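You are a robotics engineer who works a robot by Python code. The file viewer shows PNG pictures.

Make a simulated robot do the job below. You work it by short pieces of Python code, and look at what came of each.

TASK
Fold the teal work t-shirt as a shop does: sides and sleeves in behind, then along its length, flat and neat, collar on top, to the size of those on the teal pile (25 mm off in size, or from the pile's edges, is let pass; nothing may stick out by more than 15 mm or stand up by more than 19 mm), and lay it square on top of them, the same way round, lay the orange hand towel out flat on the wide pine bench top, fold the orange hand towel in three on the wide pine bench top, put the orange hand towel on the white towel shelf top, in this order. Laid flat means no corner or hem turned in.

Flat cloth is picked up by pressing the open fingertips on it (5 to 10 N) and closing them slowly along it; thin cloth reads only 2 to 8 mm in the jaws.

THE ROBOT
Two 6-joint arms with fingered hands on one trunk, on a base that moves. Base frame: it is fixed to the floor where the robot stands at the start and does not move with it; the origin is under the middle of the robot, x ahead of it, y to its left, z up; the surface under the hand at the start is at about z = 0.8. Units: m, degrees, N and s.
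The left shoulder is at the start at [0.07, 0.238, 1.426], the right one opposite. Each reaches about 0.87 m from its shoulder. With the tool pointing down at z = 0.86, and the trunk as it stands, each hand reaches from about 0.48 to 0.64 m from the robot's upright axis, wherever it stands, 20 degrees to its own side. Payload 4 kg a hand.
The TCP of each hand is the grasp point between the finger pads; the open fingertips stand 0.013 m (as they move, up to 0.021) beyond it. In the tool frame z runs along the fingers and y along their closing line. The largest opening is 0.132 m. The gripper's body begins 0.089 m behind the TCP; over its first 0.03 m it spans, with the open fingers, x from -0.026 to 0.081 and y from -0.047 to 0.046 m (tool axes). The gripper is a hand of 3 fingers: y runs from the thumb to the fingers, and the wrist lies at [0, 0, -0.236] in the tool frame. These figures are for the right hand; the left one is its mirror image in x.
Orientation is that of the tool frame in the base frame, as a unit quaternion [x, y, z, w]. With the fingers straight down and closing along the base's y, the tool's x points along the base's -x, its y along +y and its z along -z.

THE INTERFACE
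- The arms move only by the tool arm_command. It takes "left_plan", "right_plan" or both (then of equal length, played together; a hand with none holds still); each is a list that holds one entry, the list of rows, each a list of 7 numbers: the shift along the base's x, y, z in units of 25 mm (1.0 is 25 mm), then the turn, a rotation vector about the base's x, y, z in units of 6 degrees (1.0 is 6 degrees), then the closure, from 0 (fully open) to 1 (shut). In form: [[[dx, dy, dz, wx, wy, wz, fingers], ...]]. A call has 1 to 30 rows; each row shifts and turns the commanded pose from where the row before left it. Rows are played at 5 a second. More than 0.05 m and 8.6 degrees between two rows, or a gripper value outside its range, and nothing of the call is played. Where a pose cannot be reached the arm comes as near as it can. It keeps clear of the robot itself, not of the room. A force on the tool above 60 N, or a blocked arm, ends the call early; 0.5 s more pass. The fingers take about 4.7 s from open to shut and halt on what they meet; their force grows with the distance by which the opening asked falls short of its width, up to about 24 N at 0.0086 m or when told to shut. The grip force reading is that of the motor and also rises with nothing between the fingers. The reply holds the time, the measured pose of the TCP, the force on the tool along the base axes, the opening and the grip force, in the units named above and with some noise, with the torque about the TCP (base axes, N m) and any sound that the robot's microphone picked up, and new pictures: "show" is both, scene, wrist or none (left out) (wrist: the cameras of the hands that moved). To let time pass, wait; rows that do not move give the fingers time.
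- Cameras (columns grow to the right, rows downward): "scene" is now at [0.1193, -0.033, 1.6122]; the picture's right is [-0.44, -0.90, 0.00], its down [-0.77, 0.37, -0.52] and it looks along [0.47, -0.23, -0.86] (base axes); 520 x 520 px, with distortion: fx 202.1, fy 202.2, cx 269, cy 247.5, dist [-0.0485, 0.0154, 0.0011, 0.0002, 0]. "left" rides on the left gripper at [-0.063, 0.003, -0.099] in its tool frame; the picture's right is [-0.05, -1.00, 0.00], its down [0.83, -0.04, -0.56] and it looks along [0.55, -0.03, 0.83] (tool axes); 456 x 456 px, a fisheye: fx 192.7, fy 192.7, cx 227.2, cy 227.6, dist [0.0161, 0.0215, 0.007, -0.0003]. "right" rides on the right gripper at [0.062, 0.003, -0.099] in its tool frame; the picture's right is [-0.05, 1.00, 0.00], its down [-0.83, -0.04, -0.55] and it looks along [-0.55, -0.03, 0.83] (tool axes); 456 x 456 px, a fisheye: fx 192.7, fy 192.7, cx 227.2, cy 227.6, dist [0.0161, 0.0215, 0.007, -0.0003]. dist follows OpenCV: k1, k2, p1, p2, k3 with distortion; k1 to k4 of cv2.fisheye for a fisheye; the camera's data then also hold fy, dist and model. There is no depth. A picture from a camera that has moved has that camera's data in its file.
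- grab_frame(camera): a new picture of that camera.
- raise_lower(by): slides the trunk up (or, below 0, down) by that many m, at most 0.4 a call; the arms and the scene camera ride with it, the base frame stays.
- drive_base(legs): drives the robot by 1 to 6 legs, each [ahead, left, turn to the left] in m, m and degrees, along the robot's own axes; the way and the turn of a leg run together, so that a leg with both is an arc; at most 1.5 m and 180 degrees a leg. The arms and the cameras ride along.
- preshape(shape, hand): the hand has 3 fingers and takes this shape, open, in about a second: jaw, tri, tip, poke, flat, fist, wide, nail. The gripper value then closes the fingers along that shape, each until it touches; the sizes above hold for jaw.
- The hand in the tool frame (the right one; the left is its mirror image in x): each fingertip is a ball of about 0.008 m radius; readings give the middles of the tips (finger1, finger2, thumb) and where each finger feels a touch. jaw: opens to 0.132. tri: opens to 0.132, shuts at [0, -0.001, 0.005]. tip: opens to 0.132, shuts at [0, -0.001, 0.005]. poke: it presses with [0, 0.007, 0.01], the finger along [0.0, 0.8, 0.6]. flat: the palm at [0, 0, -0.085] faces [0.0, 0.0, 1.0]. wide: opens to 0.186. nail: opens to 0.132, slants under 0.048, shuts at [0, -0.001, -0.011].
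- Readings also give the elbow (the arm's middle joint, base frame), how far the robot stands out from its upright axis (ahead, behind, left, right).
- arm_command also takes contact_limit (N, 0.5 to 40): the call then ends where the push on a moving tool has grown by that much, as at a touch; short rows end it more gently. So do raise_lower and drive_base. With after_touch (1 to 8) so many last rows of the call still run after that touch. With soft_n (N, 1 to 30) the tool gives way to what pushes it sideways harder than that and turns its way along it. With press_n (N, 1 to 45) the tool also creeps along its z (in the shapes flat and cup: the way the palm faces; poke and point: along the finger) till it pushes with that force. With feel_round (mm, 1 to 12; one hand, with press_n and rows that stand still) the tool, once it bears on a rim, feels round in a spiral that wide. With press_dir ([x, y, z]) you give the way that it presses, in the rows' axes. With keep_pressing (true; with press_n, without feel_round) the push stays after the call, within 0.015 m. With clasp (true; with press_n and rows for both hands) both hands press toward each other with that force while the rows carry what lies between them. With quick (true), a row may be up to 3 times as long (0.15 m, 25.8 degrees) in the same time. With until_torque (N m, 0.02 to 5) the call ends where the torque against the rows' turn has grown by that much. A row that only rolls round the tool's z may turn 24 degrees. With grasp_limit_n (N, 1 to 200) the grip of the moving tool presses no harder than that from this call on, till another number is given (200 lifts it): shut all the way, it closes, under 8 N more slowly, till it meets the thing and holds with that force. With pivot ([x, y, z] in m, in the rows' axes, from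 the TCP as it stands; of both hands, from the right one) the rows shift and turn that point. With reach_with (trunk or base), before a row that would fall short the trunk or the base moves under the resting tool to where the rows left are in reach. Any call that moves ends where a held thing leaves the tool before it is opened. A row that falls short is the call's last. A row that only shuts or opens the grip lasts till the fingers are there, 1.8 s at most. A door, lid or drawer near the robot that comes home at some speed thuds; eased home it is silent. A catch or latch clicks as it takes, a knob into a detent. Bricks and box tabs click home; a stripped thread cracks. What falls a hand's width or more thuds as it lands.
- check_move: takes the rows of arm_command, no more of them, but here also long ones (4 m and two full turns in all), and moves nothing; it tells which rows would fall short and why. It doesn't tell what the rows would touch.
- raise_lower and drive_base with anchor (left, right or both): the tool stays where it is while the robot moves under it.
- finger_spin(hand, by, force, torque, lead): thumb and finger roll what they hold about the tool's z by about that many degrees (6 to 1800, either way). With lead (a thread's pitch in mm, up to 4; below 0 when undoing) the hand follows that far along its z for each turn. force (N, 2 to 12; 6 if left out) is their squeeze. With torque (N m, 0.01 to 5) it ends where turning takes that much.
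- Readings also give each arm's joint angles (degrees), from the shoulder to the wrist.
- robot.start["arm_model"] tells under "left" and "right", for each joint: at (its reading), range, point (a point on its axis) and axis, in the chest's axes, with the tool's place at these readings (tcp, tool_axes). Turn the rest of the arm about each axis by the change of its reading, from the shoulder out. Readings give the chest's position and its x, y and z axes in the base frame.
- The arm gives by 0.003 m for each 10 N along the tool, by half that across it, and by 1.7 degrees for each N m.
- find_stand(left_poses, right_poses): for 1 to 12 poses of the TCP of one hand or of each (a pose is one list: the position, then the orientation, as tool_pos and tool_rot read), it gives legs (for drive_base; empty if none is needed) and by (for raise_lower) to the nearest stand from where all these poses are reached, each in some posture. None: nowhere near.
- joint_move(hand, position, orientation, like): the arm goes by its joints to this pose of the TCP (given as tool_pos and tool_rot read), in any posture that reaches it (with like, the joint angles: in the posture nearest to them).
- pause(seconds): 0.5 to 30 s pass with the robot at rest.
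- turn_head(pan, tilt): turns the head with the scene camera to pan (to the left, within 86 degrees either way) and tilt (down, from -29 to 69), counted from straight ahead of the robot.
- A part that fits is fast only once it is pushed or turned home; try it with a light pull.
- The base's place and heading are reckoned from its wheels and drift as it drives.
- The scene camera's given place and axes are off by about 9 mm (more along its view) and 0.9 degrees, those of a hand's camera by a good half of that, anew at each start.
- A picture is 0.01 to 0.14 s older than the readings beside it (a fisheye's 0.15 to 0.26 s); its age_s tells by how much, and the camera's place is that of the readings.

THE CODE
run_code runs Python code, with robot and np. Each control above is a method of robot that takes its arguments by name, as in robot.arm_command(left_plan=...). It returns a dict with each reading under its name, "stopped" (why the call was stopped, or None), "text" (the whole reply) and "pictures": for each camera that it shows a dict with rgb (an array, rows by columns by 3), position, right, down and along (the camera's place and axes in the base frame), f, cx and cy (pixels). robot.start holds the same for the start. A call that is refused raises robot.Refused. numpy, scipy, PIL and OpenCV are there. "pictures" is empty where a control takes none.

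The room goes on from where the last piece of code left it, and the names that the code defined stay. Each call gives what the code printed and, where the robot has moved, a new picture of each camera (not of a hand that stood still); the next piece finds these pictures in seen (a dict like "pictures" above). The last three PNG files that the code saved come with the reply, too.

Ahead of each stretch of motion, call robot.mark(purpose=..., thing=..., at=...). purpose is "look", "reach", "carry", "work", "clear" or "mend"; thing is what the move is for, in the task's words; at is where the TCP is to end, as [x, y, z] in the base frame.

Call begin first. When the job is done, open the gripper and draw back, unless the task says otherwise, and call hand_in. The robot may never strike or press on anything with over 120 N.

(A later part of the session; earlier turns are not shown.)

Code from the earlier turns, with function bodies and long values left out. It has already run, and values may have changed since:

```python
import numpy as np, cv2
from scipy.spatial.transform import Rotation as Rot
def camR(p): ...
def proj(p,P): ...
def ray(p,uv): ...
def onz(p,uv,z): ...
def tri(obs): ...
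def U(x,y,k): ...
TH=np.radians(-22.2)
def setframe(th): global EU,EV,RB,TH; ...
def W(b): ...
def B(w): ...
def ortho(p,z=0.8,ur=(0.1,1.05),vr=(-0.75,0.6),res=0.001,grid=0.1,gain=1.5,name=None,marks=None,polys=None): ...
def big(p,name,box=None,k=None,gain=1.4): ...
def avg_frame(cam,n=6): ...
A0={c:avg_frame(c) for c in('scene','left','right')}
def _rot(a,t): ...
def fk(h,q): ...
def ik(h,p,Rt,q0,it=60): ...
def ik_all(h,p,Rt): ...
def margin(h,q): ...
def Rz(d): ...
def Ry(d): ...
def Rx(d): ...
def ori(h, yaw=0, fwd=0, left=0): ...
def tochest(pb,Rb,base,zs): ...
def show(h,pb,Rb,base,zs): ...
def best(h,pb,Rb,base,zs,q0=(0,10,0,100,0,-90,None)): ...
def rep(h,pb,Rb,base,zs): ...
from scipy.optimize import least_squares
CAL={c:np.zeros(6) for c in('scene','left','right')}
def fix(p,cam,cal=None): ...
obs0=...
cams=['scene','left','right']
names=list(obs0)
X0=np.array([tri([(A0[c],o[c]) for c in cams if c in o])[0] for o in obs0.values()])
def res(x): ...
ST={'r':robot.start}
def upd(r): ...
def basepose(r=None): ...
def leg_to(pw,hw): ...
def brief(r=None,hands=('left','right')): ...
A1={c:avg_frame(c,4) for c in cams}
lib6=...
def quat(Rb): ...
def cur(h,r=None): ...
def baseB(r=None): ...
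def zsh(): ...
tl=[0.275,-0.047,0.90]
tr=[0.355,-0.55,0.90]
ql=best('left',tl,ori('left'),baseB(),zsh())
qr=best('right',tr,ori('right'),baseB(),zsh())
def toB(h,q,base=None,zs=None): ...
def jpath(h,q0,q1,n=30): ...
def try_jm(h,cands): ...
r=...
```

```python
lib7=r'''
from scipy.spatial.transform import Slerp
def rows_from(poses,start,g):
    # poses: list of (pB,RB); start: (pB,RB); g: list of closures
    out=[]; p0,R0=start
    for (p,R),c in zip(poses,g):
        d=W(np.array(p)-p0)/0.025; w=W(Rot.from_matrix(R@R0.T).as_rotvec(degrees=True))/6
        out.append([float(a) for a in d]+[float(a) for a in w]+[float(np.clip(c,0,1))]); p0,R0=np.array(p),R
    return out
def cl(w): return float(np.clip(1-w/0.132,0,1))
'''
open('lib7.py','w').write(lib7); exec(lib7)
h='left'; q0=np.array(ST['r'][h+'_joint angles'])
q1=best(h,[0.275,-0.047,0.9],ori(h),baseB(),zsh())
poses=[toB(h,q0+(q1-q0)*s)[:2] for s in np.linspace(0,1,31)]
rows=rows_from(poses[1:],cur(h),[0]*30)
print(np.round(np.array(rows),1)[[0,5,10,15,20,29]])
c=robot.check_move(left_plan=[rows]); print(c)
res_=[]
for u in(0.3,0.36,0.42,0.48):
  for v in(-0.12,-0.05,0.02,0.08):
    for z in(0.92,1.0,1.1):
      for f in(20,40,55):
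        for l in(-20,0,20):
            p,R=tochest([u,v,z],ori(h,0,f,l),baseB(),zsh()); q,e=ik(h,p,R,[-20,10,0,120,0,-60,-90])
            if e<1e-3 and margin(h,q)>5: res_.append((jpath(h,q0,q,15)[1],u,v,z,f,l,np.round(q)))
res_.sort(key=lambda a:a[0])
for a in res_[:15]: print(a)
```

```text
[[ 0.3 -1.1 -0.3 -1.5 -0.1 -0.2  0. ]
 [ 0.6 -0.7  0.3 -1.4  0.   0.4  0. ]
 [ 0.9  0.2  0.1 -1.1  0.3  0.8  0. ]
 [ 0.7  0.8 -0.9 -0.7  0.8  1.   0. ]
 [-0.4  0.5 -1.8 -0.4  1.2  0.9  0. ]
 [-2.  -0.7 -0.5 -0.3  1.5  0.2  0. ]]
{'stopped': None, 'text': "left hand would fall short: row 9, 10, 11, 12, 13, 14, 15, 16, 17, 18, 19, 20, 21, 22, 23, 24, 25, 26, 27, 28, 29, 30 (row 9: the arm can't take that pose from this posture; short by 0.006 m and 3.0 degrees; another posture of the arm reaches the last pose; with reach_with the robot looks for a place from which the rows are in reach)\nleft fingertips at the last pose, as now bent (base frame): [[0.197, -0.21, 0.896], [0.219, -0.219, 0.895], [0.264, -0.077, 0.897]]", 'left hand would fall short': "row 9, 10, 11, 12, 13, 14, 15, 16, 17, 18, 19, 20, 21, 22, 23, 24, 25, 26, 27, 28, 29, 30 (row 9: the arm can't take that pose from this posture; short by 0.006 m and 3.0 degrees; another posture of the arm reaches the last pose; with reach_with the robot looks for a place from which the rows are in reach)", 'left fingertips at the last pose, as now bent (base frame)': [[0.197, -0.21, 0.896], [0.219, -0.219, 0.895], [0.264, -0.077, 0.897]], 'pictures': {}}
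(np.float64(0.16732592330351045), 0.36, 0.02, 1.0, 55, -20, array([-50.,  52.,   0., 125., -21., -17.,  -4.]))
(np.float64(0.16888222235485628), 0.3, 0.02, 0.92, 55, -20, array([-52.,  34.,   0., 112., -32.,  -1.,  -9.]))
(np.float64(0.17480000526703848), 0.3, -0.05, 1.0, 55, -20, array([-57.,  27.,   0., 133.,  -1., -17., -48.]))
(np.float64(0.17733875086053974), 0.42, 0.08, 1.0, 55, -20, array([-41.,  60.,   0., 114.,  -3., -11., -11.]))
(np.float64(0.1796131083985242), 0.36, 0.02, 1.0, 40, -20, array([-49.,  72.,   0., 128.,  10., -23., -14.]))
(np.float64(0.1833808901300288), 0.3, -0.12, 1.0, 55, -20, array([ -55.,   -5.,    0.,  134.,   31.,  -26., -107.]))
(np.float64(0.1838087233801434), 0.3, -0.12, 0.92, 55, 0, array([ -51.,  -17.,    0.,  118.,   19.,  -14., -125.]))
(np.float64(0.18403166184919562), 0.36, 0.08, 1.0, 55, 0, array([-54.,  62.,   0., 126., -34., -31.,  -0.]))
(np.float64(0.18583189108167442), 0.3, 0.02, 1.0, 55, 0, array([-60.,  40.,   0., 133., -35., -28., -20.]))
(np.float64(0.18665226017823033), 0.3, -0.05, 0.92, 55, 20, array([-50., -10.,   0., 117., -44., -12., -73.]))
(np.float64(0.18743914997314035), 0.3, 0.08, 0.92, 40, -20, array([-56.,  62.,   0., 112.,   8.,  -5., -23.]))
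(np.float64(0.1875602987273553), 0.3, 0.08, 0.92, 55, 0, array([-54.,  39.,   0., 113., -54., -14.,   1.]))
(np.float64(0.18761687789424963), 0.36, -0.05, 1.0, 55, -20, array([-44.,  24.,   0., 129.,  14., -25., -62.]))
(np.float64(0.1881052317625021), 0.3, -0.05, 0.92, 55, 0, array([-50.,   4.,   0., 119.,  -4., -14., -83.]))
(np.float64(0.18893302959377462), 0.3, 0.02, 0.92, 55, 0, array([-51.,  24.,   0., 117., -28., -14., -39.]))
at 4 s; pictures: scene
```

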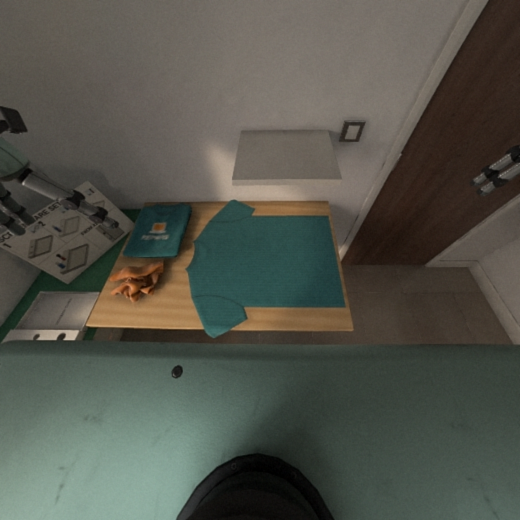

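```python
def try_jm(h,cands):
    q0=np.array(ST['r'][h+'_joint angles'])
    for u,v,z,f,l in cands:
        p,R=tochest([u,v,z],ori(h,0,f,l),baseB(),zsh()); q1,e=ik(h,p,R,[-20,10,0,120,0,-60,-90])
        if e>1e-3: continue
        P,dv=jpath(h,q0,q1)
        try:
            r=upd(robot.joint_move(hand=h,position=W([u,v,z]).tolist(),orientation=quat(ori(h,0,f,l)),like=q1.tolist()))
            print('done',h,u,v,z,f,l,dv); return r
        except robot.Refused as e: print('refused',h,u,v,z,f,l,round(dv,3),e)
robot.mark(purpose='reach',thing='teal work t-shirt',at=W([0.275,-0.047,0.81]).tolist())
r=try_jm('left',[(0.30,-0.05,0.97,48,-12),(0.36,-0.05,1.0,55,-20),(0.3,-0.05,1.0,55,-20),(0.36,0.02,1.0,40,-20),(0.36,0.02,1.0,55,-20)])
if r:
    robot.mark(purpose='reach',thing='teal work t-shirt',at=W([0.355,-0.55,0.81]).tolist())
    r=try_jm('right',[(0.35,-0.55,0.94,30,0),(0.35,-0.55,0.97,40,0),(0.38,-0.55,1.0,45,0),(0.4,-0.55,1.05,55,0)])
brief()
```

```text
refused left 0.3 -0.05 0.97 48 -12 0.194 it found no way there; nothing moved
refused left 0.36 -0.05 1.0 55 -20 0.188 it found no way there; nothing moved
refused left 0.3 -0.05 1.0 55 -20 0.175 it found no way there; nothing moved
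done left 0.36 0.02 1.0 40 -20 0.17974838347129027
done right 0.35 -0.55 0.94 30 0 0.20212194160272168
t 13.5 stopped None base [-0.1312, -0.2706, -22.2] chest z 1.426
  left B [0.3607 0.0212 0.999 ] F [-1.9  0.4 -0.4] w 0.1318 gf 0.1 q [-50.8, 73.9, 0.0, 127.9, 4.5, -22.6, -7.2]
  right B [ 0.3504 -0.5507  0.9401] F [0.  0.  0.5] w 0.1318 gf 0.1 q [-30.5, 5.3, 0.0, 127.7, 2.6, -67.2, -86.4]
at 13 s; pictures: scene, right, left
```

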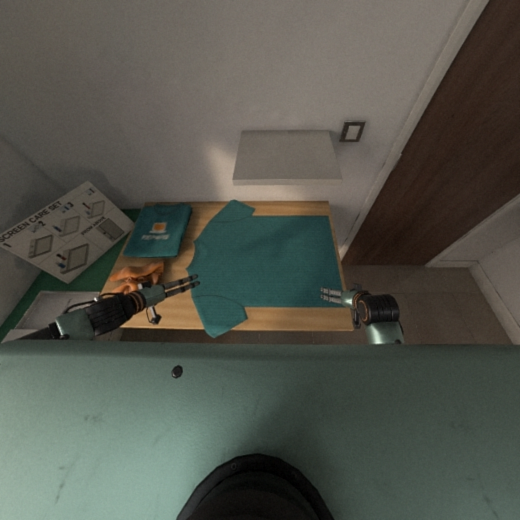

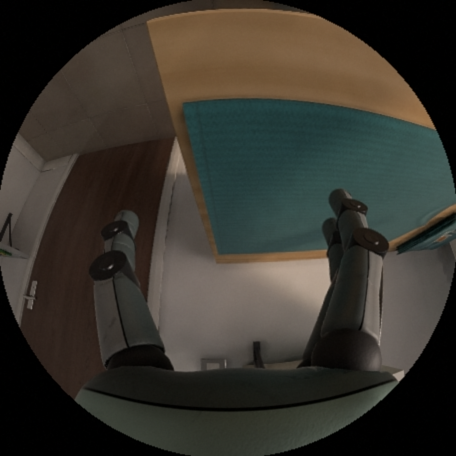

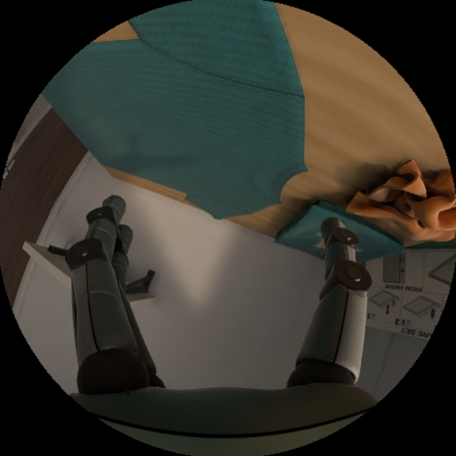

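```python
lib8=r'''
GW={'left':0.132,'right':0.132}
def seg(a,b,n,ease=True):
    # a,b: (p,R,w)
    s=np.arange(1,n+1)/n
    if ease: s=0.5*s+0.5*(3*s**2-2*s**3)
    sl=Slerp([0,1],Rot.from_matrix([a[1],b[1]]))
    return [(np.array(a[0])*(1-t)+np.array(b[0])*t,sl(min(t,1)).as_matrix(),a[2]*(1-t)+b[2]*t) for t in s]
def now(h): return cur(h)+(GW[h],)
def nrows(a,b,v=0.03,w=6.0):
    d=np.linalg.norm(np.array(b[0])-a[0]); an=np.degrees(Rot.from_matrix(b[1]@a[1].T).magnitude())
    return int(max(1,np.ceil(d/v),np.ceil(an/w),np.ceil(abs(a[2]-b[2])/0.0056)))
def mkrows(h,tr,start=None):
    return rows_from([t[:2] for t in tr],start or cur(h),[cl(t[2]) for t in tr])
def simq(h,tr,verbose=False):
    q=np.array(ST['r'][h+'_joint angles'],float); out=[]; worst=0; mm=99
    for t in tr:
        p,R=tochest(t[0],t[1],baseB(),zsh()); q,e=ik(h,p,R,q); out.append(q); worst=max(worst,e); mm=min(mm,margin(h,q))
        if verbose: print(np.round(t[0],3),np.round(q),round(e,4))
    return out,worst,mm
def play(trs,check=True,dry=False,starts=None,**kw):
    plans={h+'_plan':[mkrows(h,tr,(starts or {}).get(h))] for h,tr in trs.items()}
    n=len(list(trs.values())[0])
    if check:
        for h,tr in trs.items():
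            qs,e,mm=simq(h,tr); print(h,'rows',len(tr),'ik err',round(e,4),'margin',round(mm),'end q',np.round(qs[-1]))
        c=robot.check_move(**{k:[v[0][:30]] for k,v in plans.items()})
        if 'fall short' in c['text'] : 
            print(c['text'])
            if check!='warn': return None
    if dry: return True
    for i in range(0,n,30):
        r=upd(robot.arm_command(**{k:[v[0][i:i+30]] for k,v in plans.items()},**kw))
        for h,tr in trs.items(): GW[h]=tr[min(i+30,n)-1][2]
        if r['stopped']: break
    return r
def goto(goals,v=0.03,w=6.0,n=None,**kw):
    n=n or max(nrows(now(h),g,v,w) for h,g in goals.items())
    return play({h:seg(now(h),g,n) for h,g in goals.items()},**kw)
def snap(cs=('scene','left','right'),n=3): return {c:avg_frame(c,n) for c in cs}
'''
open('lib8.py','w').write(lib8); exec(lib8)
A2=snap()
robot.mark(purpose='reach',thing='teal work t-shirt',at=W([0.275,-0.047,0.81]).tolist())
r=goto({'left':([0.275,-0.05,0.865],ori('left'),0.05),'right':([0.355,-0.55,0.865],ori('right'),0.05)},n=18)
if r:
    brief(); print(r['left_fingertips'],r['right_fingertips'])
    A3=snap()
    ortho(fix(A3['left'],'left'),z=0.795,ur=(0.18,0.5),vr=(-0.25,0.15),res=0.0004,grid=0.02,name='a.png')
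    ortho(fix(A3['right'],'right'),z=0.795,ur=(0.22,0.54),vr=(-0.7,-0.3),res=0.0004,grid=0.02,name='b.png')
```

```text
left rows 18 ik err 0.0001 margin 16 end q [-22.   3.   0. 114.   3. -92. -89.]
right rows 18 ik err 0.0002 margin 17 end q [ -7.   3.   0. 102.   3. -95. -89.]
t 18.3 stopped None base [-0.1312, -0.2706, -22.2] chest z 1.426
  left B [ 0.2749 -0.0511  0.8653] F [-0.   0.1  0.1] w 0.0483 gf 0.1 q [-22.5, 2.6, 0.0, 114.9, 2.3, -92.4, -88.7]
  right B [ 0.3549 -0.5494  0.8655] F [ 0.  -0.3  0. ] w 0.0502 gf 0.2 q [-8.0, 2.8, 0.0, 102.9, 3.1, -94.9, -89.4]
[[-0.0117, 0.0325, 0.0049], [0.0124, 0.0334, 0.0052], [-0.0004, -0.0343, 0.0041]] [[0.0117, 0.0325, 0.0049], [-0.0119, 0.0329, 0.0051], [-0.0007, -0.0348, 0.0034]]
at 18 s; pictures: scene, right, left, a.png, b.png
```

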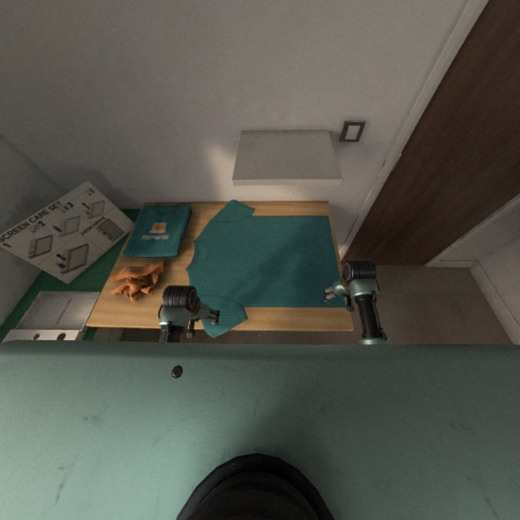

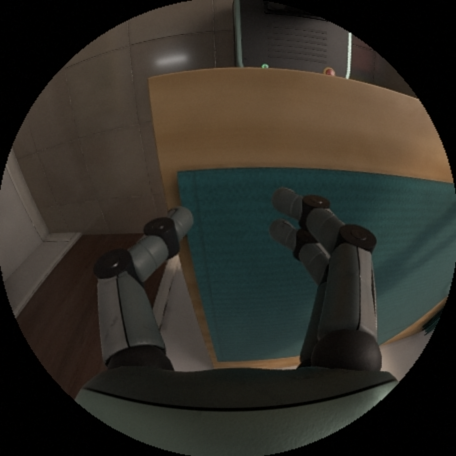

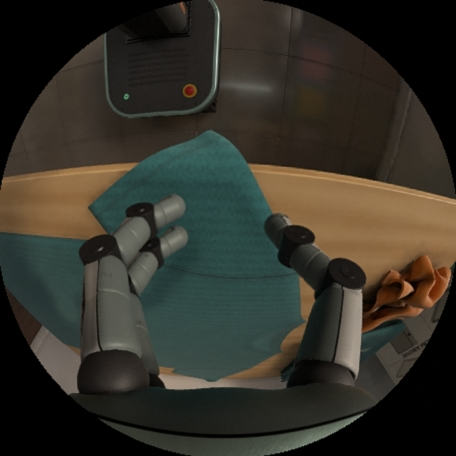

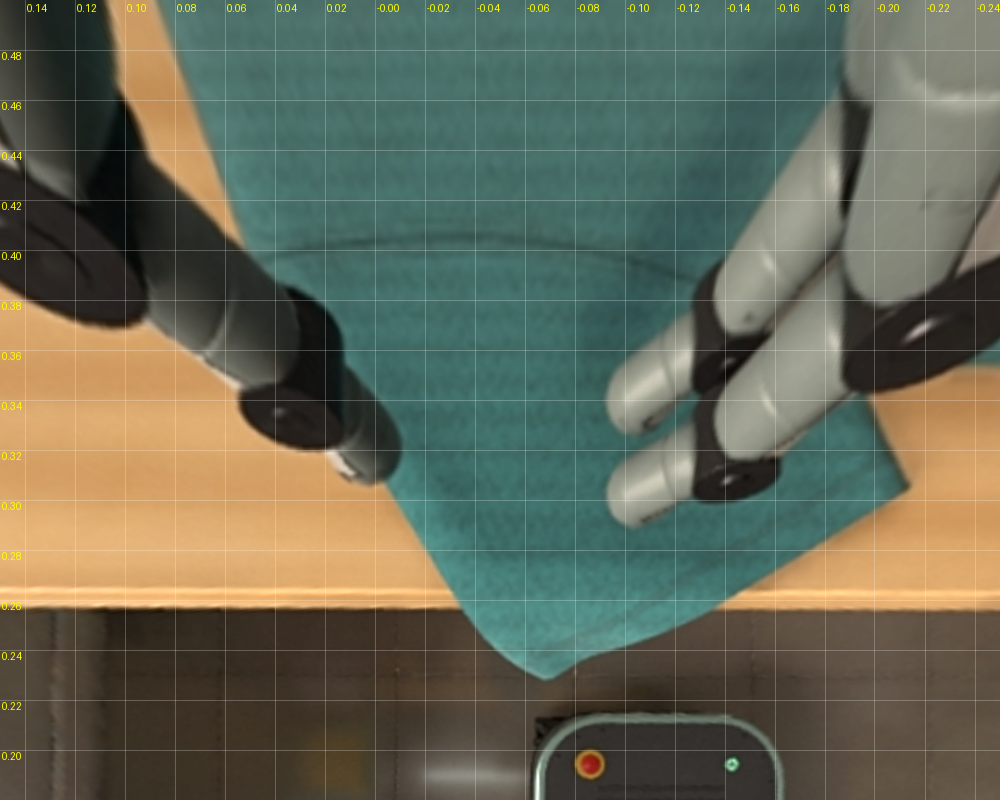

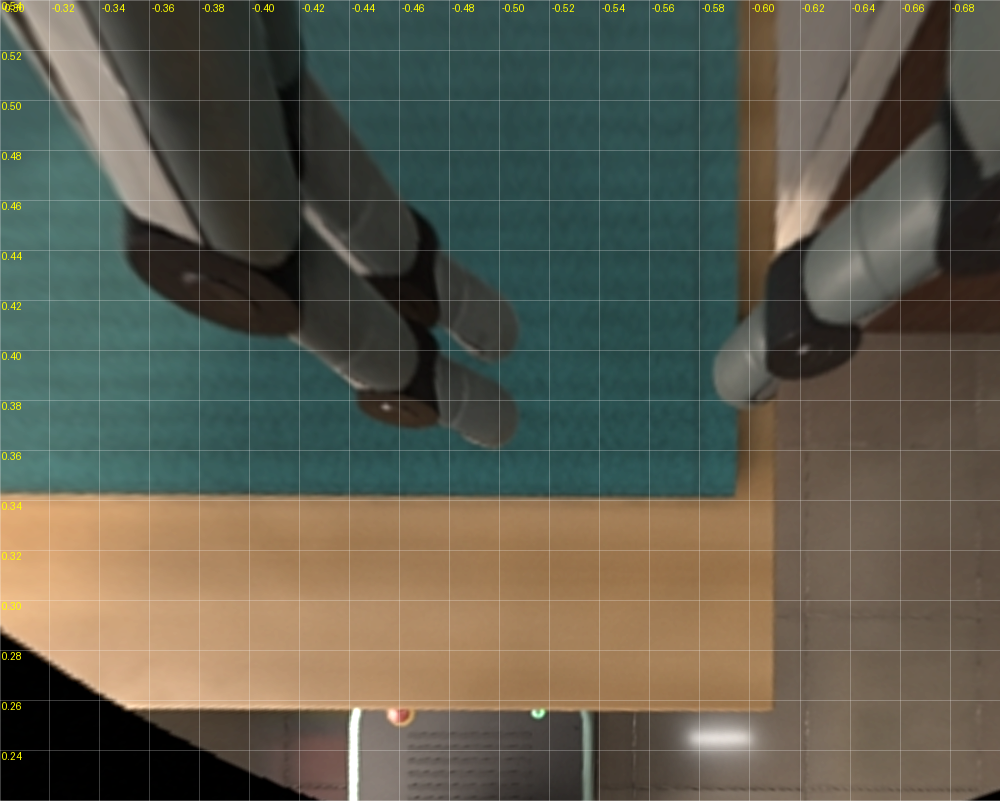

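```python
robot.mark(purpose='reach',thing='teal work t-shirt',at=W([0.279,-0.064,0.815]).tolist())
r=goto({'left':([0.279,-0.064,0.832],ori('left'),0.05),'right':([0.361,-0.551,0.832],ori('right'),0.05)},n=4)
brief()
still=lambda w,n:[[ [0,0,0,0,0,0,cl(w)] for i in range(n)]]
r=upd(robot.arm_command(left_plan=still(0.05,9),right_plan=still(0.05,9),press_n=7)); print(r['text'])
```

```text
left rows 4 ik err 0.0002 margin 23 end q [-20.  -0.   0. 107.  -0. -87. -90.]
right rows 4 ik err 0.0002 margin 21 end q [ -6.   2.   0.  95.   2. -89. -90.]
t 19.6 stopped None base [-0.1312, -0.2706, -22.2] chest z 1.426
  left B [ 0.2785 -0.0644  0.8323] F [-0.3 -0.  -0.2] w 0.0483 gf 0.1 q [-21.4, -0.7, 0.0, 108.2, -0.8, -86.5, -90.0]
  right B [ 0.3613 -0.5511  0.8316] F [-0.  -0.2 -0.1] w 0.0502 gf 0.0 q [-6.7, 2.3, 0.0, 95.6, 2.1, -88.6, -89.9]
t: 21.9
left_tool_pos: [0.2333, -0.1647, 0.8156]
left_tool_rot: [0.981, -0.192, 0.003, 0.002]
left_ft_force: [-0.7, -0.6, 6.7]
left_mean force: [-0.2, -0.18, 1.79]
left_torque: [-0.12, 0.05, 0.0]
left_grip_width: 0.049
left_gripper_force: 0.0
left_shape: jaw
left_fingertips: [[-0.0117, 0.0325, 0.0049], [0.0124, 0.0334, 0.0052], [-0.0004, -0.0343, 0.0041]]
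left_joint angles: [-20.9, -0.5, 0.0, 104.6, -0.3, -83.4, -89.9]
left_elbow: [-0.055, -0.046, 1.116]
right_tool_pos: [0.1257, -0.6466, 0.8156]
right_tool_rot: [0.192, 0.981, -0.002, 0.004]
right_ft_force: [-0.6, -0.1, 7.2]
right_mean force: [-0.22, -0.17, 2.42]
right_torque: [0.1, -0.04, 0.02]
right_grip_width: 0.0506
right_gripper_force: 0.1
right_shape: jaw
right_fingertips: [[0.0117, 0.0325, 0.0049], [-0.0119, 0.0329, 0.0051], [0.0007, -0.0349, 0.0032]]
right_joint angles: [-6.4, 2.3, 0.0, 92.3, 2.1, -85.4, -90.0]
right_elbow: [-0.165, -0.526, 1.105]
left joints allow a turn about the tool's z of: [80.0, -260.0]
right joints allow a turn about the tool's z of: [260.0, -80.0]
trunk travel left (down, up): [-0.872, 0.068]
robot x, y, heading: [-0.1312, -0.2706, -22.2]
stands out: [0.41, 0.27, 0.3, 0.32]
chest position: [-0.1293, -0.2702, 1.4261]
chest axes: [[0.9254, -0.379, 0.0], [0.379, 0.9254, 0.0002], [-0.0001, -0.0001, 1.0]]
head pan, tilt: [0.0, 58.0]
at 22 s; pictures: scene, right, left
```

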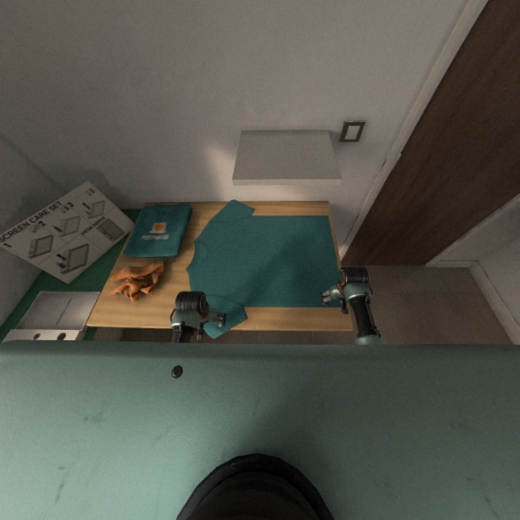

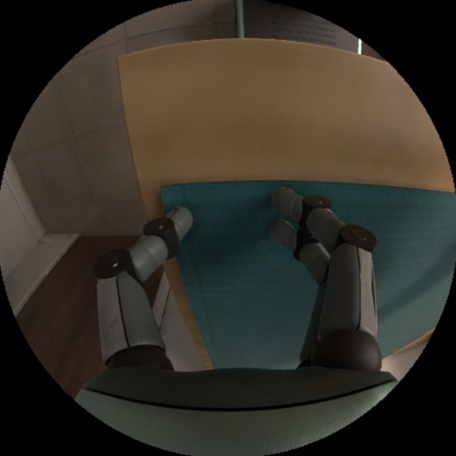

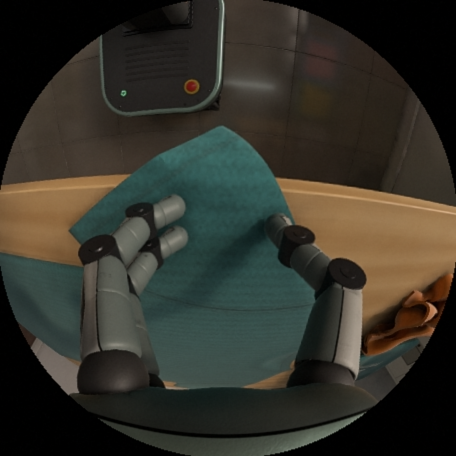

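```python
lib9=r'''
def pinch(shifts,w0=None,press=7,step=0.004,tail=2,**kw):
    # shifts: hand -> unit vector (bench axes) along which the TCP moves by half of the closing (0 vector: symmetric)
    plans={}
    w0=w0 or max(GW[h] for h in shifts)
    n=int(np.ceil((w0-0.010)/step))
    for h,d in shifts.items():
        ws=list(np.linspace(GW[h],0.010,n+1)[1:])+[0.0]*(1+tail); prev=GW[h]; rows=[]
        for w in ws:
            we=max(w,0.005); s=W(np.array(d,float))*(prev-we)/2/0.025; prev=we
            rows.append([float(s[0]),float(s[1]),float(s[2]),0,0,0,cl(w)])
        plans[h+'_plan']=[rows]
    r=upd(robot.arm_command(**plans,press_n=press,**kw))
    for h in shifts: GW[h]=0.0
    return r
'''
open('lib9.py','w').write(lib9); exec(lib9)
A4=snap(('left','right'))
robot.mark(purpose='work',thing='teal work t-shirt',at=W([0.279,-0.087,0.816]).tolist())
r=pinch({'left':[0,-1,0],'right':[0,1,0]}); brief(); print(r['left_fingertips'],r['right_fingertips'])
A5=snap(('left','right'))
big(A5['left'],'a.png',box=(110,110,340,340),gain=1.7); big(A5['right'],'b.png',box=(110,110,340,340),gain=1.9)
```

```text
t 25.0 stopped None base [-0.1312, -0.2706, -22.2] chest z 1.4261
  left B [ 0.2786 -0.0856  0.813 ] F [-0.4  2.3  8.6] w 0.0115 gf 24.1 q [-20.8, -5.3, 0.0, 103.9, -5.2, -82.7, -91.1]
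  right B [ 0.3617 -0.5298  0.813 ] F [ 0.  -1.9  7.3] w 0.0125 gf 24.1 q [-6.1, -1.4, 0.0, 91.6, -1.8, -84.9, -90.1]
[[-0.0119, 0.0088, 0.0035], [0.0122, 0.0084, 0.0034], [-0.0003, -0.0078, 0.001]] [[0.0115, 0.0076, 0.0029], [-0.0115, 0.0083, 0.0027], [0.0, -0.0082, 0.0012]]
at 25 s; pictures: scene, right, left, a.png, b.png
```

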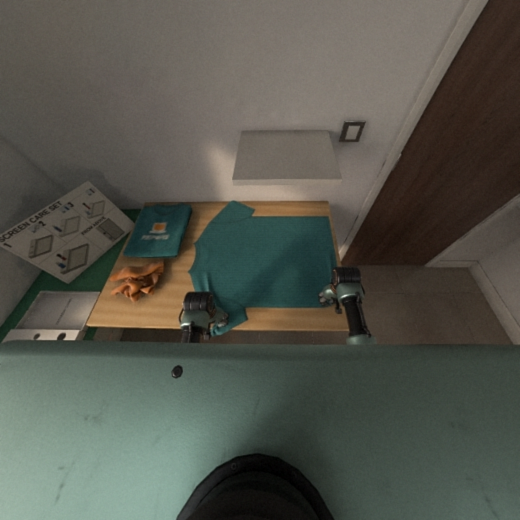

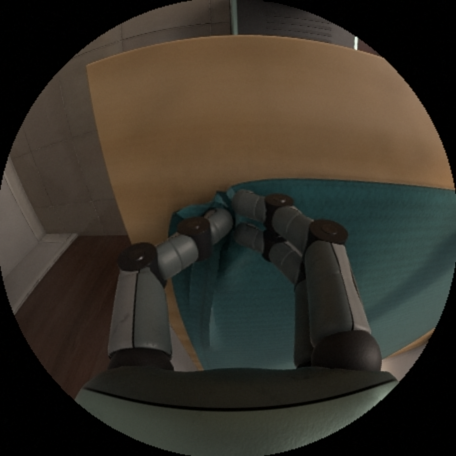

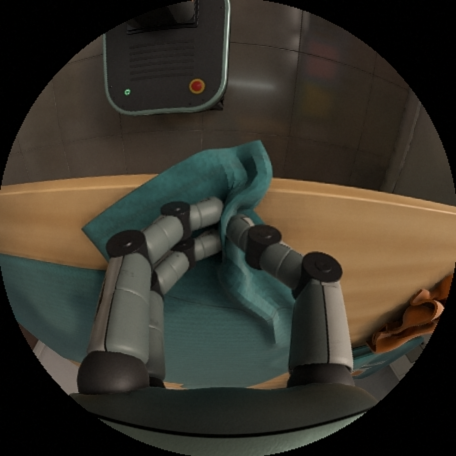

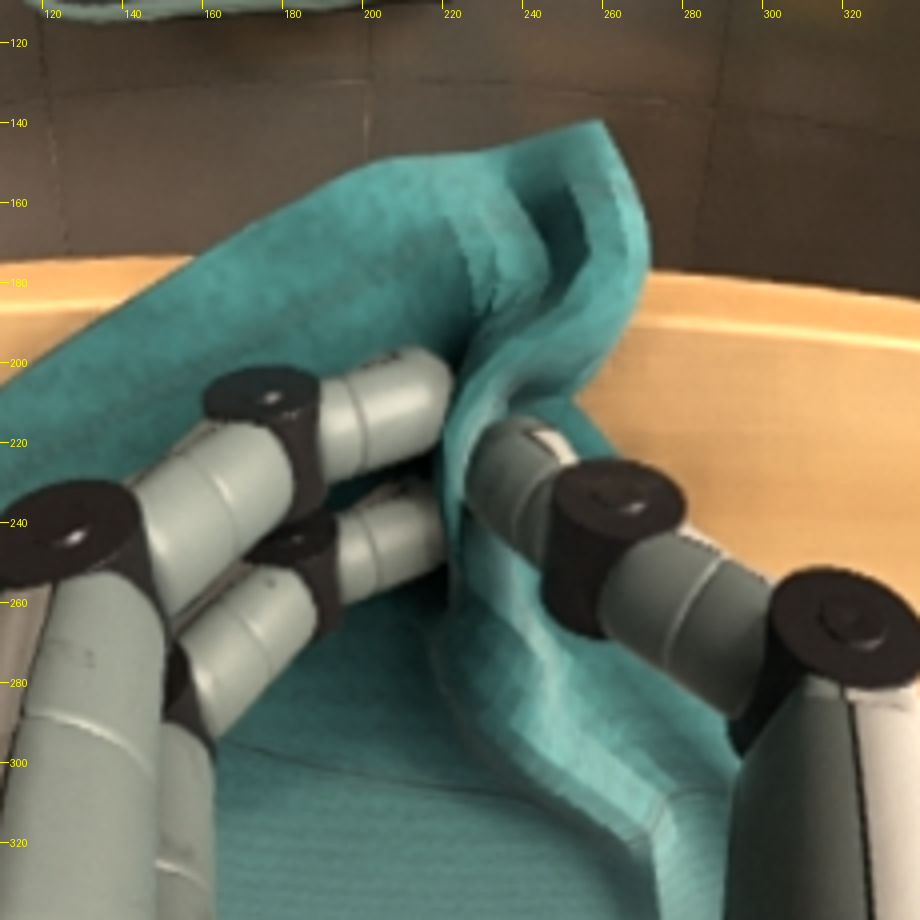

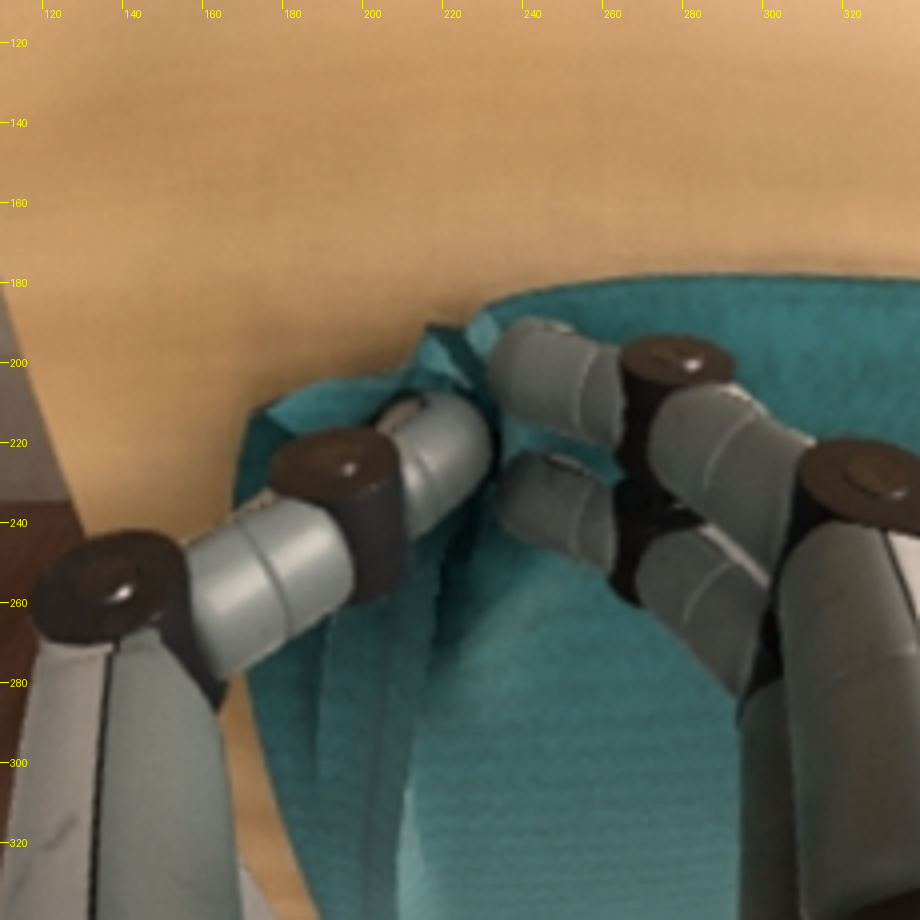

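```python
robot.mark(purpose='work',thing='teal work t-shirt',at=W([0.13,-0.086,0.845]).tolist())
pl,pr=cur('left')[0],cur('right')[0]
def path(h,wps,ns,ease=False):
    tr=[]; a=now(h)
    for b,n in zip(wps,ns): tr+=seg(a,b,n,ease); a=b
    return tr
r=play({'left':path('left',[(pl+[0,0,0.016],ori('left'),0),(pl+[-0.045,0.003,0.03],ori('left',0,3),0)],[2,4]),
        'right':path('right',[(pr+[0,0,0.016],ori('right'),0),(pr+[-0.045,-0.003,0.03],ori('right',0,3),0)],[2,4])})
brief()
A=snap(); ortho(fix(A['scene'],'scene'),z=0.803,name='a.png')
```

```text
left rows 6 ik err 0.0001 margin 17 end q [-31.  -6.   0. 116.  -5. -82. -92.]
right rows 6 ik err 0.0001 margin 22 end q [-16.  -1.   0. 106.  -1. -87. -90.]
t 26.9 stopped None base [-0.1312, -0.2706, -22.2] chest z 1.426
  left B [ 0.2335 -0.084   0.8401] F [-0.  -0.2  0. ] w 0.009 gf 23.9 q [-31.7, -5.9, 0.0, 115.8, -4.6, -81.2, -92.4]
  right B [ 0.3157 -0.5315  0.8396] F [ 0.3  0.  -0.1] w 0.0093 gf 24.2 q [-16.6, -1.0, 0.0, 105.8, -0.7, -86.7, -90.4]
at 27 s; pictures: scene, right, left, a.png
```

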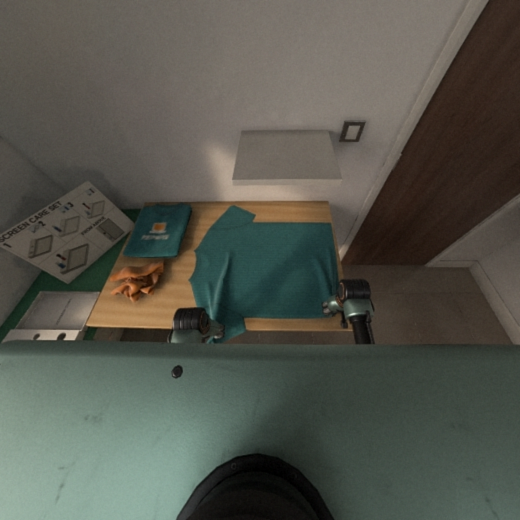

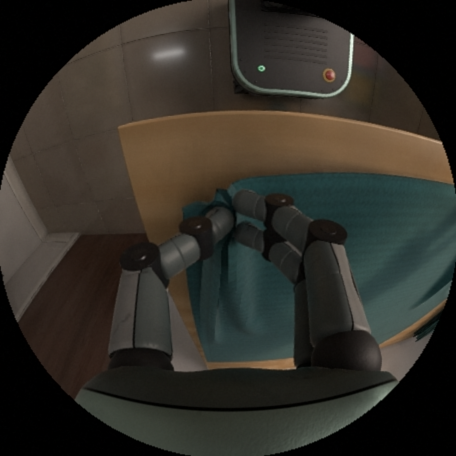

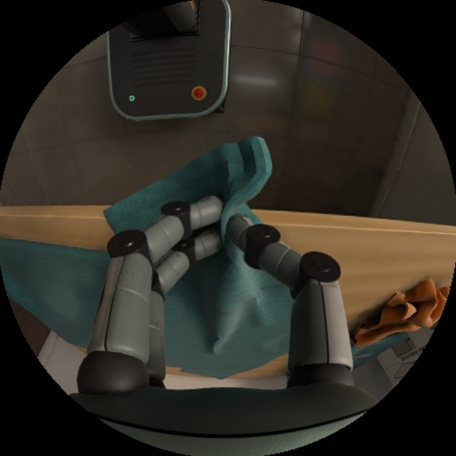

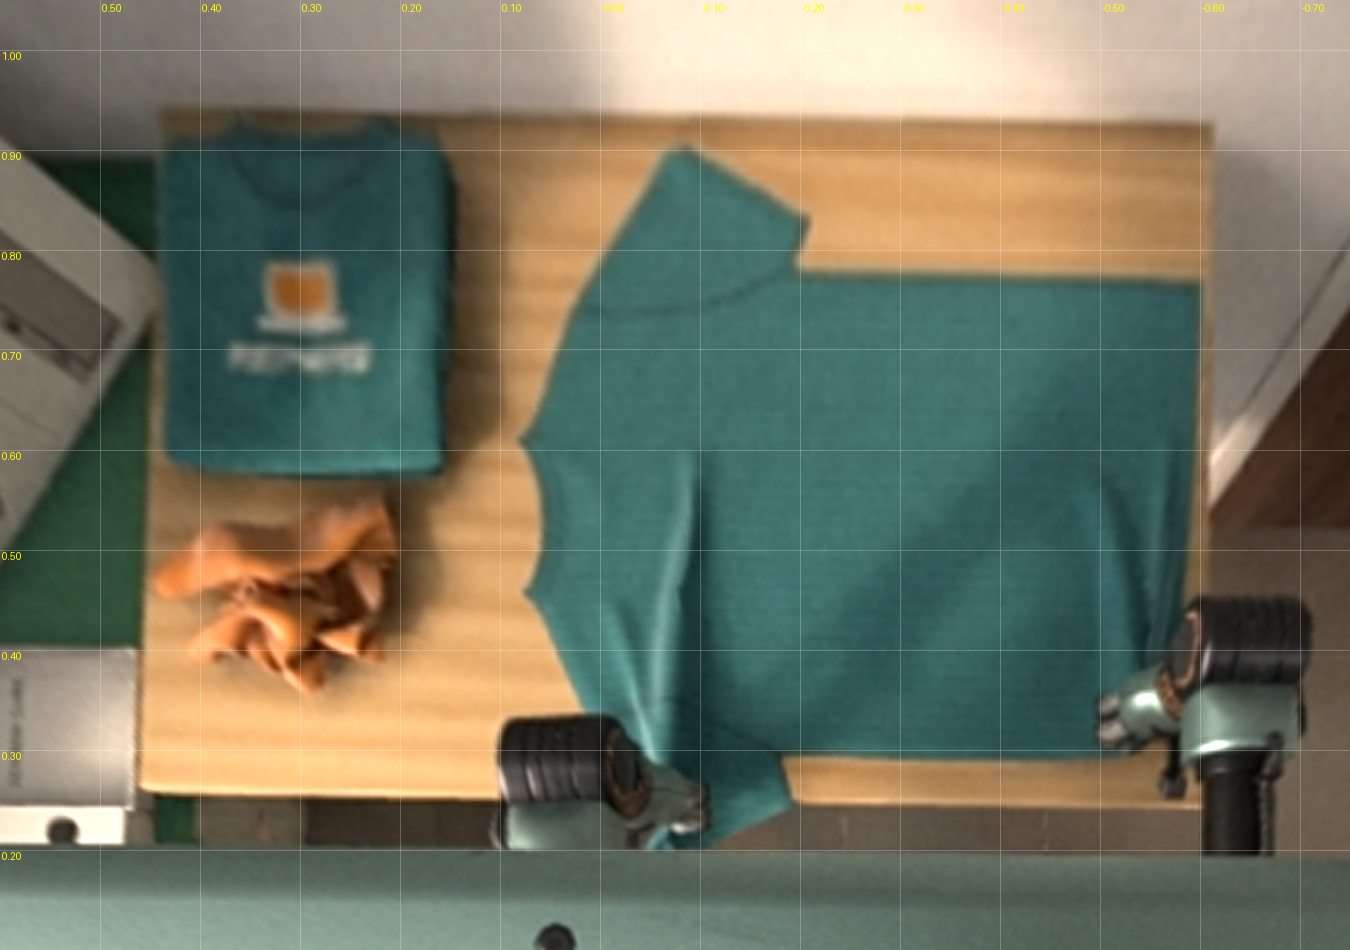

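```python
lib10=r'''
from scipy.ndimage import map_coordinates, gaussian_filter1d
def edgepts(p,a,b,n=20,sign=None,span=4,minstep=22,chan=None):
    # p: fixed picture; a,b: bench-axes 3D ends. Finds the strongest step of R-B across the line
    im=p['rgb'].astype(float); ch=im[...,0]-im[...,2] if chan is None else chan(im); out=[]
    a=np.array(a,float); b=np.array(b,float)
    for t in np.linspace(0,1,n):
        P=a+(b-a)*t; q=proj(p,W(P)); q2=proj(p,W(P+(b-a)/np.linalg.norm(b-a)*0.005))
        if q[0]<8 or q[1]<8 or q[0]>im.shape[1]-8 or q[1]>im.shape[0]-8 or q2[0]<0: continue
        if p['model']=='fisheye' and np.hypot(q[0]-227,q[1]-227)>215: continue
        d=(q2-q)/np.linalg.norm(q2-q); nn=np.array([-d[1],d[0]])
        sp=max(span,min(14,0.012*np.linalg.norm(q2-q)/0.005))
        s=np.arange(-sp-2,sp+2.01,0.25); prof=np.mean([map_coordinates(ch,[q[1]+s*nn[1]+k*d[1],q[0]+s*nn[0]+k*d[0]],order=1) for k in(-1,0,1)],0)
        g=np.abs(gaussian_filter1d(prof,3,order=1)); g[:8]=0; g[-8:]=0; i=int(np.argmax(g))
        if i<=8 or i>=len(s)-9: continue
        lo,hi=prof[max(i-8,0)],prof[min(i+8,len(s)-1)]
        if abs(lo-hi)<minstep or max(lo,hi)<45: continue
        w=g[i-5:i+6]**2; out.append(q+nn*(w@s[i-5:i+6])/w.sum())
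    return np.array(out).reshape(-1,2)
'''
open('lib10.py','w').write(lib10); exec(lib10)
segs={'front':[([0.255,0.44,0.798],[0.255,0.02,0.798]),([0.255,-0.2,0.798],[0.255,-0.59,0.798])],
'back':[([0.94,0.12,0.8],[0.94,0.0,0.8]),([0.94,-0.2,0.8],[0.94,-0.59,0.8])],
'left':[([0.28,0.465,0.798],[0.4,0.465,0.798]),([0.54,0.465,0.798],[0.62,0.465,0.798])],
'right':[([0.27,-0.61,0.798],[0.33,-0.61,0.798]),([0.85,-0.61,0.798],[0.92,-0.61,0.798])],
'sn':[([0.34,-0.22,0.803],[0.34,-0.58,0.803])],'sf':[([0.83,-0.22,0.803],[0.83,-0.58,0.803])],
'hem':[([0.36,-0.594,0.803],[0.81,-0.594,0.803])]}
E=[]
for i,Ai in enumerate([A0,A1,A2,A3]):
    for c,p in Ai.items():
        pf=fix(p,c)
        for n,ss in segs.items():
            e=np.vstack([edgepts(pf,a,b,n=max(4,int(np.linalg.norm(np.subtract(a,b))/0.03)),span=3 if n in('hem','right') else 4) for a,b in ss])
            if len(e)>=3: E.append((i,c,p,n,e))
ln=list(segs); isu={n:n in('front','back','sn','sf') for n in ln}
def res(x,ret=False):
    cal={c:x[6*i:6*i+6] for i,c in enumerate(cams)}; od=x[18:21]; ang=x[21]; sang=x[22]; L=dict(zip(ln,x[23:30])); X=x[30:].reshape(-1,3); r=[]; info=[]
    for i,c,p,n,e in E:
        pf=fix(p,c,cal[c]); z=segs[n][0][0][2]; P=B(onz(pf,e,z)); dist=np.linalg.norm(W(P)-pf['position'],axis=1)
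        if i==0: P=P@Rz(od[2]).T+np.r_[od[:2],0]
        P=P@Rz(ang+(sang if n in('sn','sf','hem') else 0))
        d=(P[:,0] if isu[n] else P[:,1])-L[n]; r+=list(d/(dist/200*0.5+0.001)); info.append((i,c,n,len(e),round(np.median(d)*1000,1)))
    F={c:fix(A0[c],c,cal[c]) for c in cams}
    for n,Xi in zip(names,X):
        o=obs0[n]
        for c in cams:
            if c in o: r+=list((proj(F[c],Xi)-np.array(o[c]))/0.6)
        if o.get('z') in('b','s'): r.append((Xi[2]-{'b':0.798,'s':0.803}[o['z']])/0.001)
    pr=list(cal['scene']/np.array([.005,.005,.008,.009,.009,.009]))
    for c in cams[1:]: pr+=list(cal[c]/np.array([.003,.003,.005,.005,.005,.005]))
    pr+=list(od/np.array([.004,.004,.3]))
    if ret: return info
    r=np.array(r); r=np.sign(r)*np.sqrt(4*np.log1p(r**2/4))
    return np.r_[r,np.array(pr)*1.5]
x0=np.r_[np.concatenate([CAL[c] for c in cams]),0,0,0,0,0,[0.255,0.94,0.465,-0.61,0.34,0.83,-0.594],X0.ravel()]
sol=least_squares(res,x0,x_scale='jac'); x=sol.x
print(sol.cost,'odo',x[18:21],'ang',x[21:23],dict(zip(ln,np.round(x[23:30],4))))
for i,c in enumerate(cams): CAL[c]=x[6*i:6*i+6]; print(c,CAL[c][:3]*1000,np.degrees(CAL[c][3:]))
print(res(x,True))
for n,Xi in zip(names,x[30:].reshape(-1,3)): print(n,B(Xi))
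```

```text
115.62338101827325 odo [-0.0011 -0.0017  0.1215] ang [-0.272  -0.0844] {'front': np.float64(0.2557), 'back': np.float64(0.9509), 'left': np.float64(0.4676), 'right': np.float64(-0.6131), 'sn': np.float64(0.3448), 'sf': np.float64(0.838), 'hem': np.float64(-9959.8354)}
scene [  2.4701  -1.3919 -13.1488] [-0.6657  1.073  -0.2004]
left [ 2.2921 -0.1389  1.2817] [-0.1772 -0.0349 -0.633 ]
right [-1.3228  3.5013 -2.2046] [0.1619 0.0369 0.532 ]
[(0, 'scene', 'front', 12, np.float64(0.1)), (0, 'scene', 'back', 14, np.float64(-0.0)), (0, 'scene', 'left', 4, np.float64(-1.0)), (0, 'scene', 'right', 3, np.float64(-0.9)), (0, 'scene', 'sf', 12, np.float64(-0.0)), (0, 'left', 'front', 25, np.float64(0.1)), (0, 'left', 'left', 4, np.float64(0.2)), (0, 'left', 'sn', 10, np.float64(-0.1)), (0, 'right', 'front', 26, np.float64(0.3)), (0, 'right', 'left', 4, np.float64(1.5)), (0, 'right', 'right', 4, np.float64(0.3)), (0, 'right', 'sn', 12, np.float64(-0.4)), (1, 'scene', 'front', 26, np.float64(-0.6)), (1, 'scene', 'back', 14, np.float64(-1.1)), (1, 'scene', 'left', 4, np.float64(-0.8)), (1, 'scene', 'right', 7, np.float64(0.6)), (1, 'scene', 'sn', 12, np.float64(0.8)), (1, 'scene', 'sf', 12, np.float64(0.7)), (1, 'left', 'front', 26, np.float64(0.4)), (1, 'left', 'left', 4, np.float64(0.3)), (1, 'left', 'right', 3, np.float64(-1.6)), (1, 'left', 'sn', 8, np.float64(-0.5)), (1, 'right', 'front', 14, np.float64(-0.1)), (1, 'right', 'back', 10, np.float64(0.2)), (1, 'right', 'right', 8, np.float64(-2.2)), (1, 'right', 'sn', 12, np.float64(-0.8)), (1, 'right', 'sf', 9, np.float64(-0.2)), (2, 'scene', 'front', 22, np.float64(-0.9)), (2, 'scene', 'back', 10, np.float64(-0.4)), (2, 'scene', 'right', 6, np.float64(-0.3)), (2, 'scene', 'sn', 12, np.float64(0.7)), (2, 'scene', 'sf',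 12, np.float64(0.8)), (2, 'left', 'back', 11, np.float64(1.3)), (2, 'left', 'sf', 8, np.float64(-0.4)), (2, 'right', 'back', 10, np.float64(0.2)), (2, 'right', 'right', 5, np.float64(-0.3)), (2, 'right', 'sn', 6, np.float64(-0.5)), (2, 'right', 'sf', 10, np.float64(-1.1)), (3, 'scene', 'front', 22, np.float64(-0.9)), (3, 'scene', 'back', 13, np.float64(-0.8)), (3, 'scene', 'left', 4, np.float64(-0.7)), (3, 'scene', 'right', 6, np.float64(0.8)), (3, 'scene', 'sn', 10, np.float64(0.7)), (3, 'scene', 'sf', 12, np.float64(0.8)), (3, 'left', 'front', 11, np.float64(-0.5)), (3, 'left', 'back', 4, np.float64(-20.4)), (3, 'left', 'sn', 6, np.float64(0.6)), (3, 'right', 'front', 6, np.float64(1.8)), (3, 'right', 'back', 7, np.float64(6.7)), (3, 'right', 'right', 4, np.float64(1.5)), (3, 'right', 'sn', 3, np.float64(0.1)), (3, 'right', 'sf', 6, np.float64(0.3))]
cfar [0.6713 0.1037 0.8031]
cnear [0.5175 0.1049 0.803 ]
bFL [0.959 0.458 0.798]
bNL [0.2617 0.4661 0.7981]
bNR [ 0.2561 -0.6115  0.798 ]
hemN [ 0.3435 -0.5946  0.8031]
pcl [0.9207 0.3602 0.8249]
pcr [0.9196 0.2083 0.832 ]
S [0.6778 0.2145 0.8192]
pNR [0.5761 0.148  0.8318]
pNL [0.5758 0.4147 0.8358]
shFL [ 0.6435 -0.1697  1.1948]
shFR [ 0.6337 -0.5219  1.2036]
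shBL [ 0.9505 -0.1714  1.1981]
at 27 s; pictures: none, as the robot has not moved
```

```python
setframe(np.radians(-22.5))
pl,pr=cur('left')[0],cur('right')[0]; print(pl,pr)
robot.mark(purpose='work',thing='teal work t-shirt',at=W([0.45,pl[1],0.83]).tolist())
vl,vr=pl[1]+0.004,pr[1]-0.002
L=path('left',[([0.162,vl,0.843],ori('left',0,10),0),([0.175,vl,0.875],ori('left',0,12),0),([0.235,vl,0.915],ori('left',0,8),0),([0.32,vl,0.93],ori('left',0,2),0),([0.39,vl,0.90],ori('left',0,-8),0),([0.43,vl,0.858],ori('left',0,-15),0)],[6,2,3,3,3,3])
Rr_=path('right',[([0.246,vr,0.84],ori('right',0,10),0),([0.252,vr,0.857],ori('right',0,10),0),([0.28,vr,0.873],ori('right',0,4),0),([0.32,vr,0.88],ori('right',0,-5),0),([0.352,vr,0.866],ori('right',0,-16),0),([0.37,vr,0.846],ori('right',0,-25),0)],[6,2,3,3,3,3])
r=play({'left':L,'right':Rr_})
if r:
    brief(); A=snap(); ortho(fix(A['scene'],'scene'),z=0.805,name='a.png',ur=(0.2,0.98),vr=(-0.68,0.2),res=0.0008,grid=0.05)
```

```text
[ 0.2339 -0.0828  0.8401] [ 0.3185 -0.5298  0.8396]
left rows 20 ik err 0.0 margin 7 end q [  18.   -2.    0.   69.   -2. -102.  -89.]
right rows 20 ik err 0.0001 margin 6 end q [  14.   -0.    0.   70.   -0. -109.  -90.]
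t 31.8 stopped None base [-0.1312, -0.2706, -22.2] chest z 1.4259
  left B [ 0.43   -0.079   0.8579] F [ 0.4 -0.   0. ] w 0.009 gf 24.2 q [16.8, -2.6, 0.0, 71.2, -2.5, -102.7, -89.4]
  right B [ 0.3694 -0.5316  0.8458] F [ 0.  -0.3 -0.5] w 0.0093 gf 23.8 q [12.6, -0.2, 0.0, 72.2, 0.2, -109.3, -89.9]
at 32 s; pictures: scene, right, left, a.png
```

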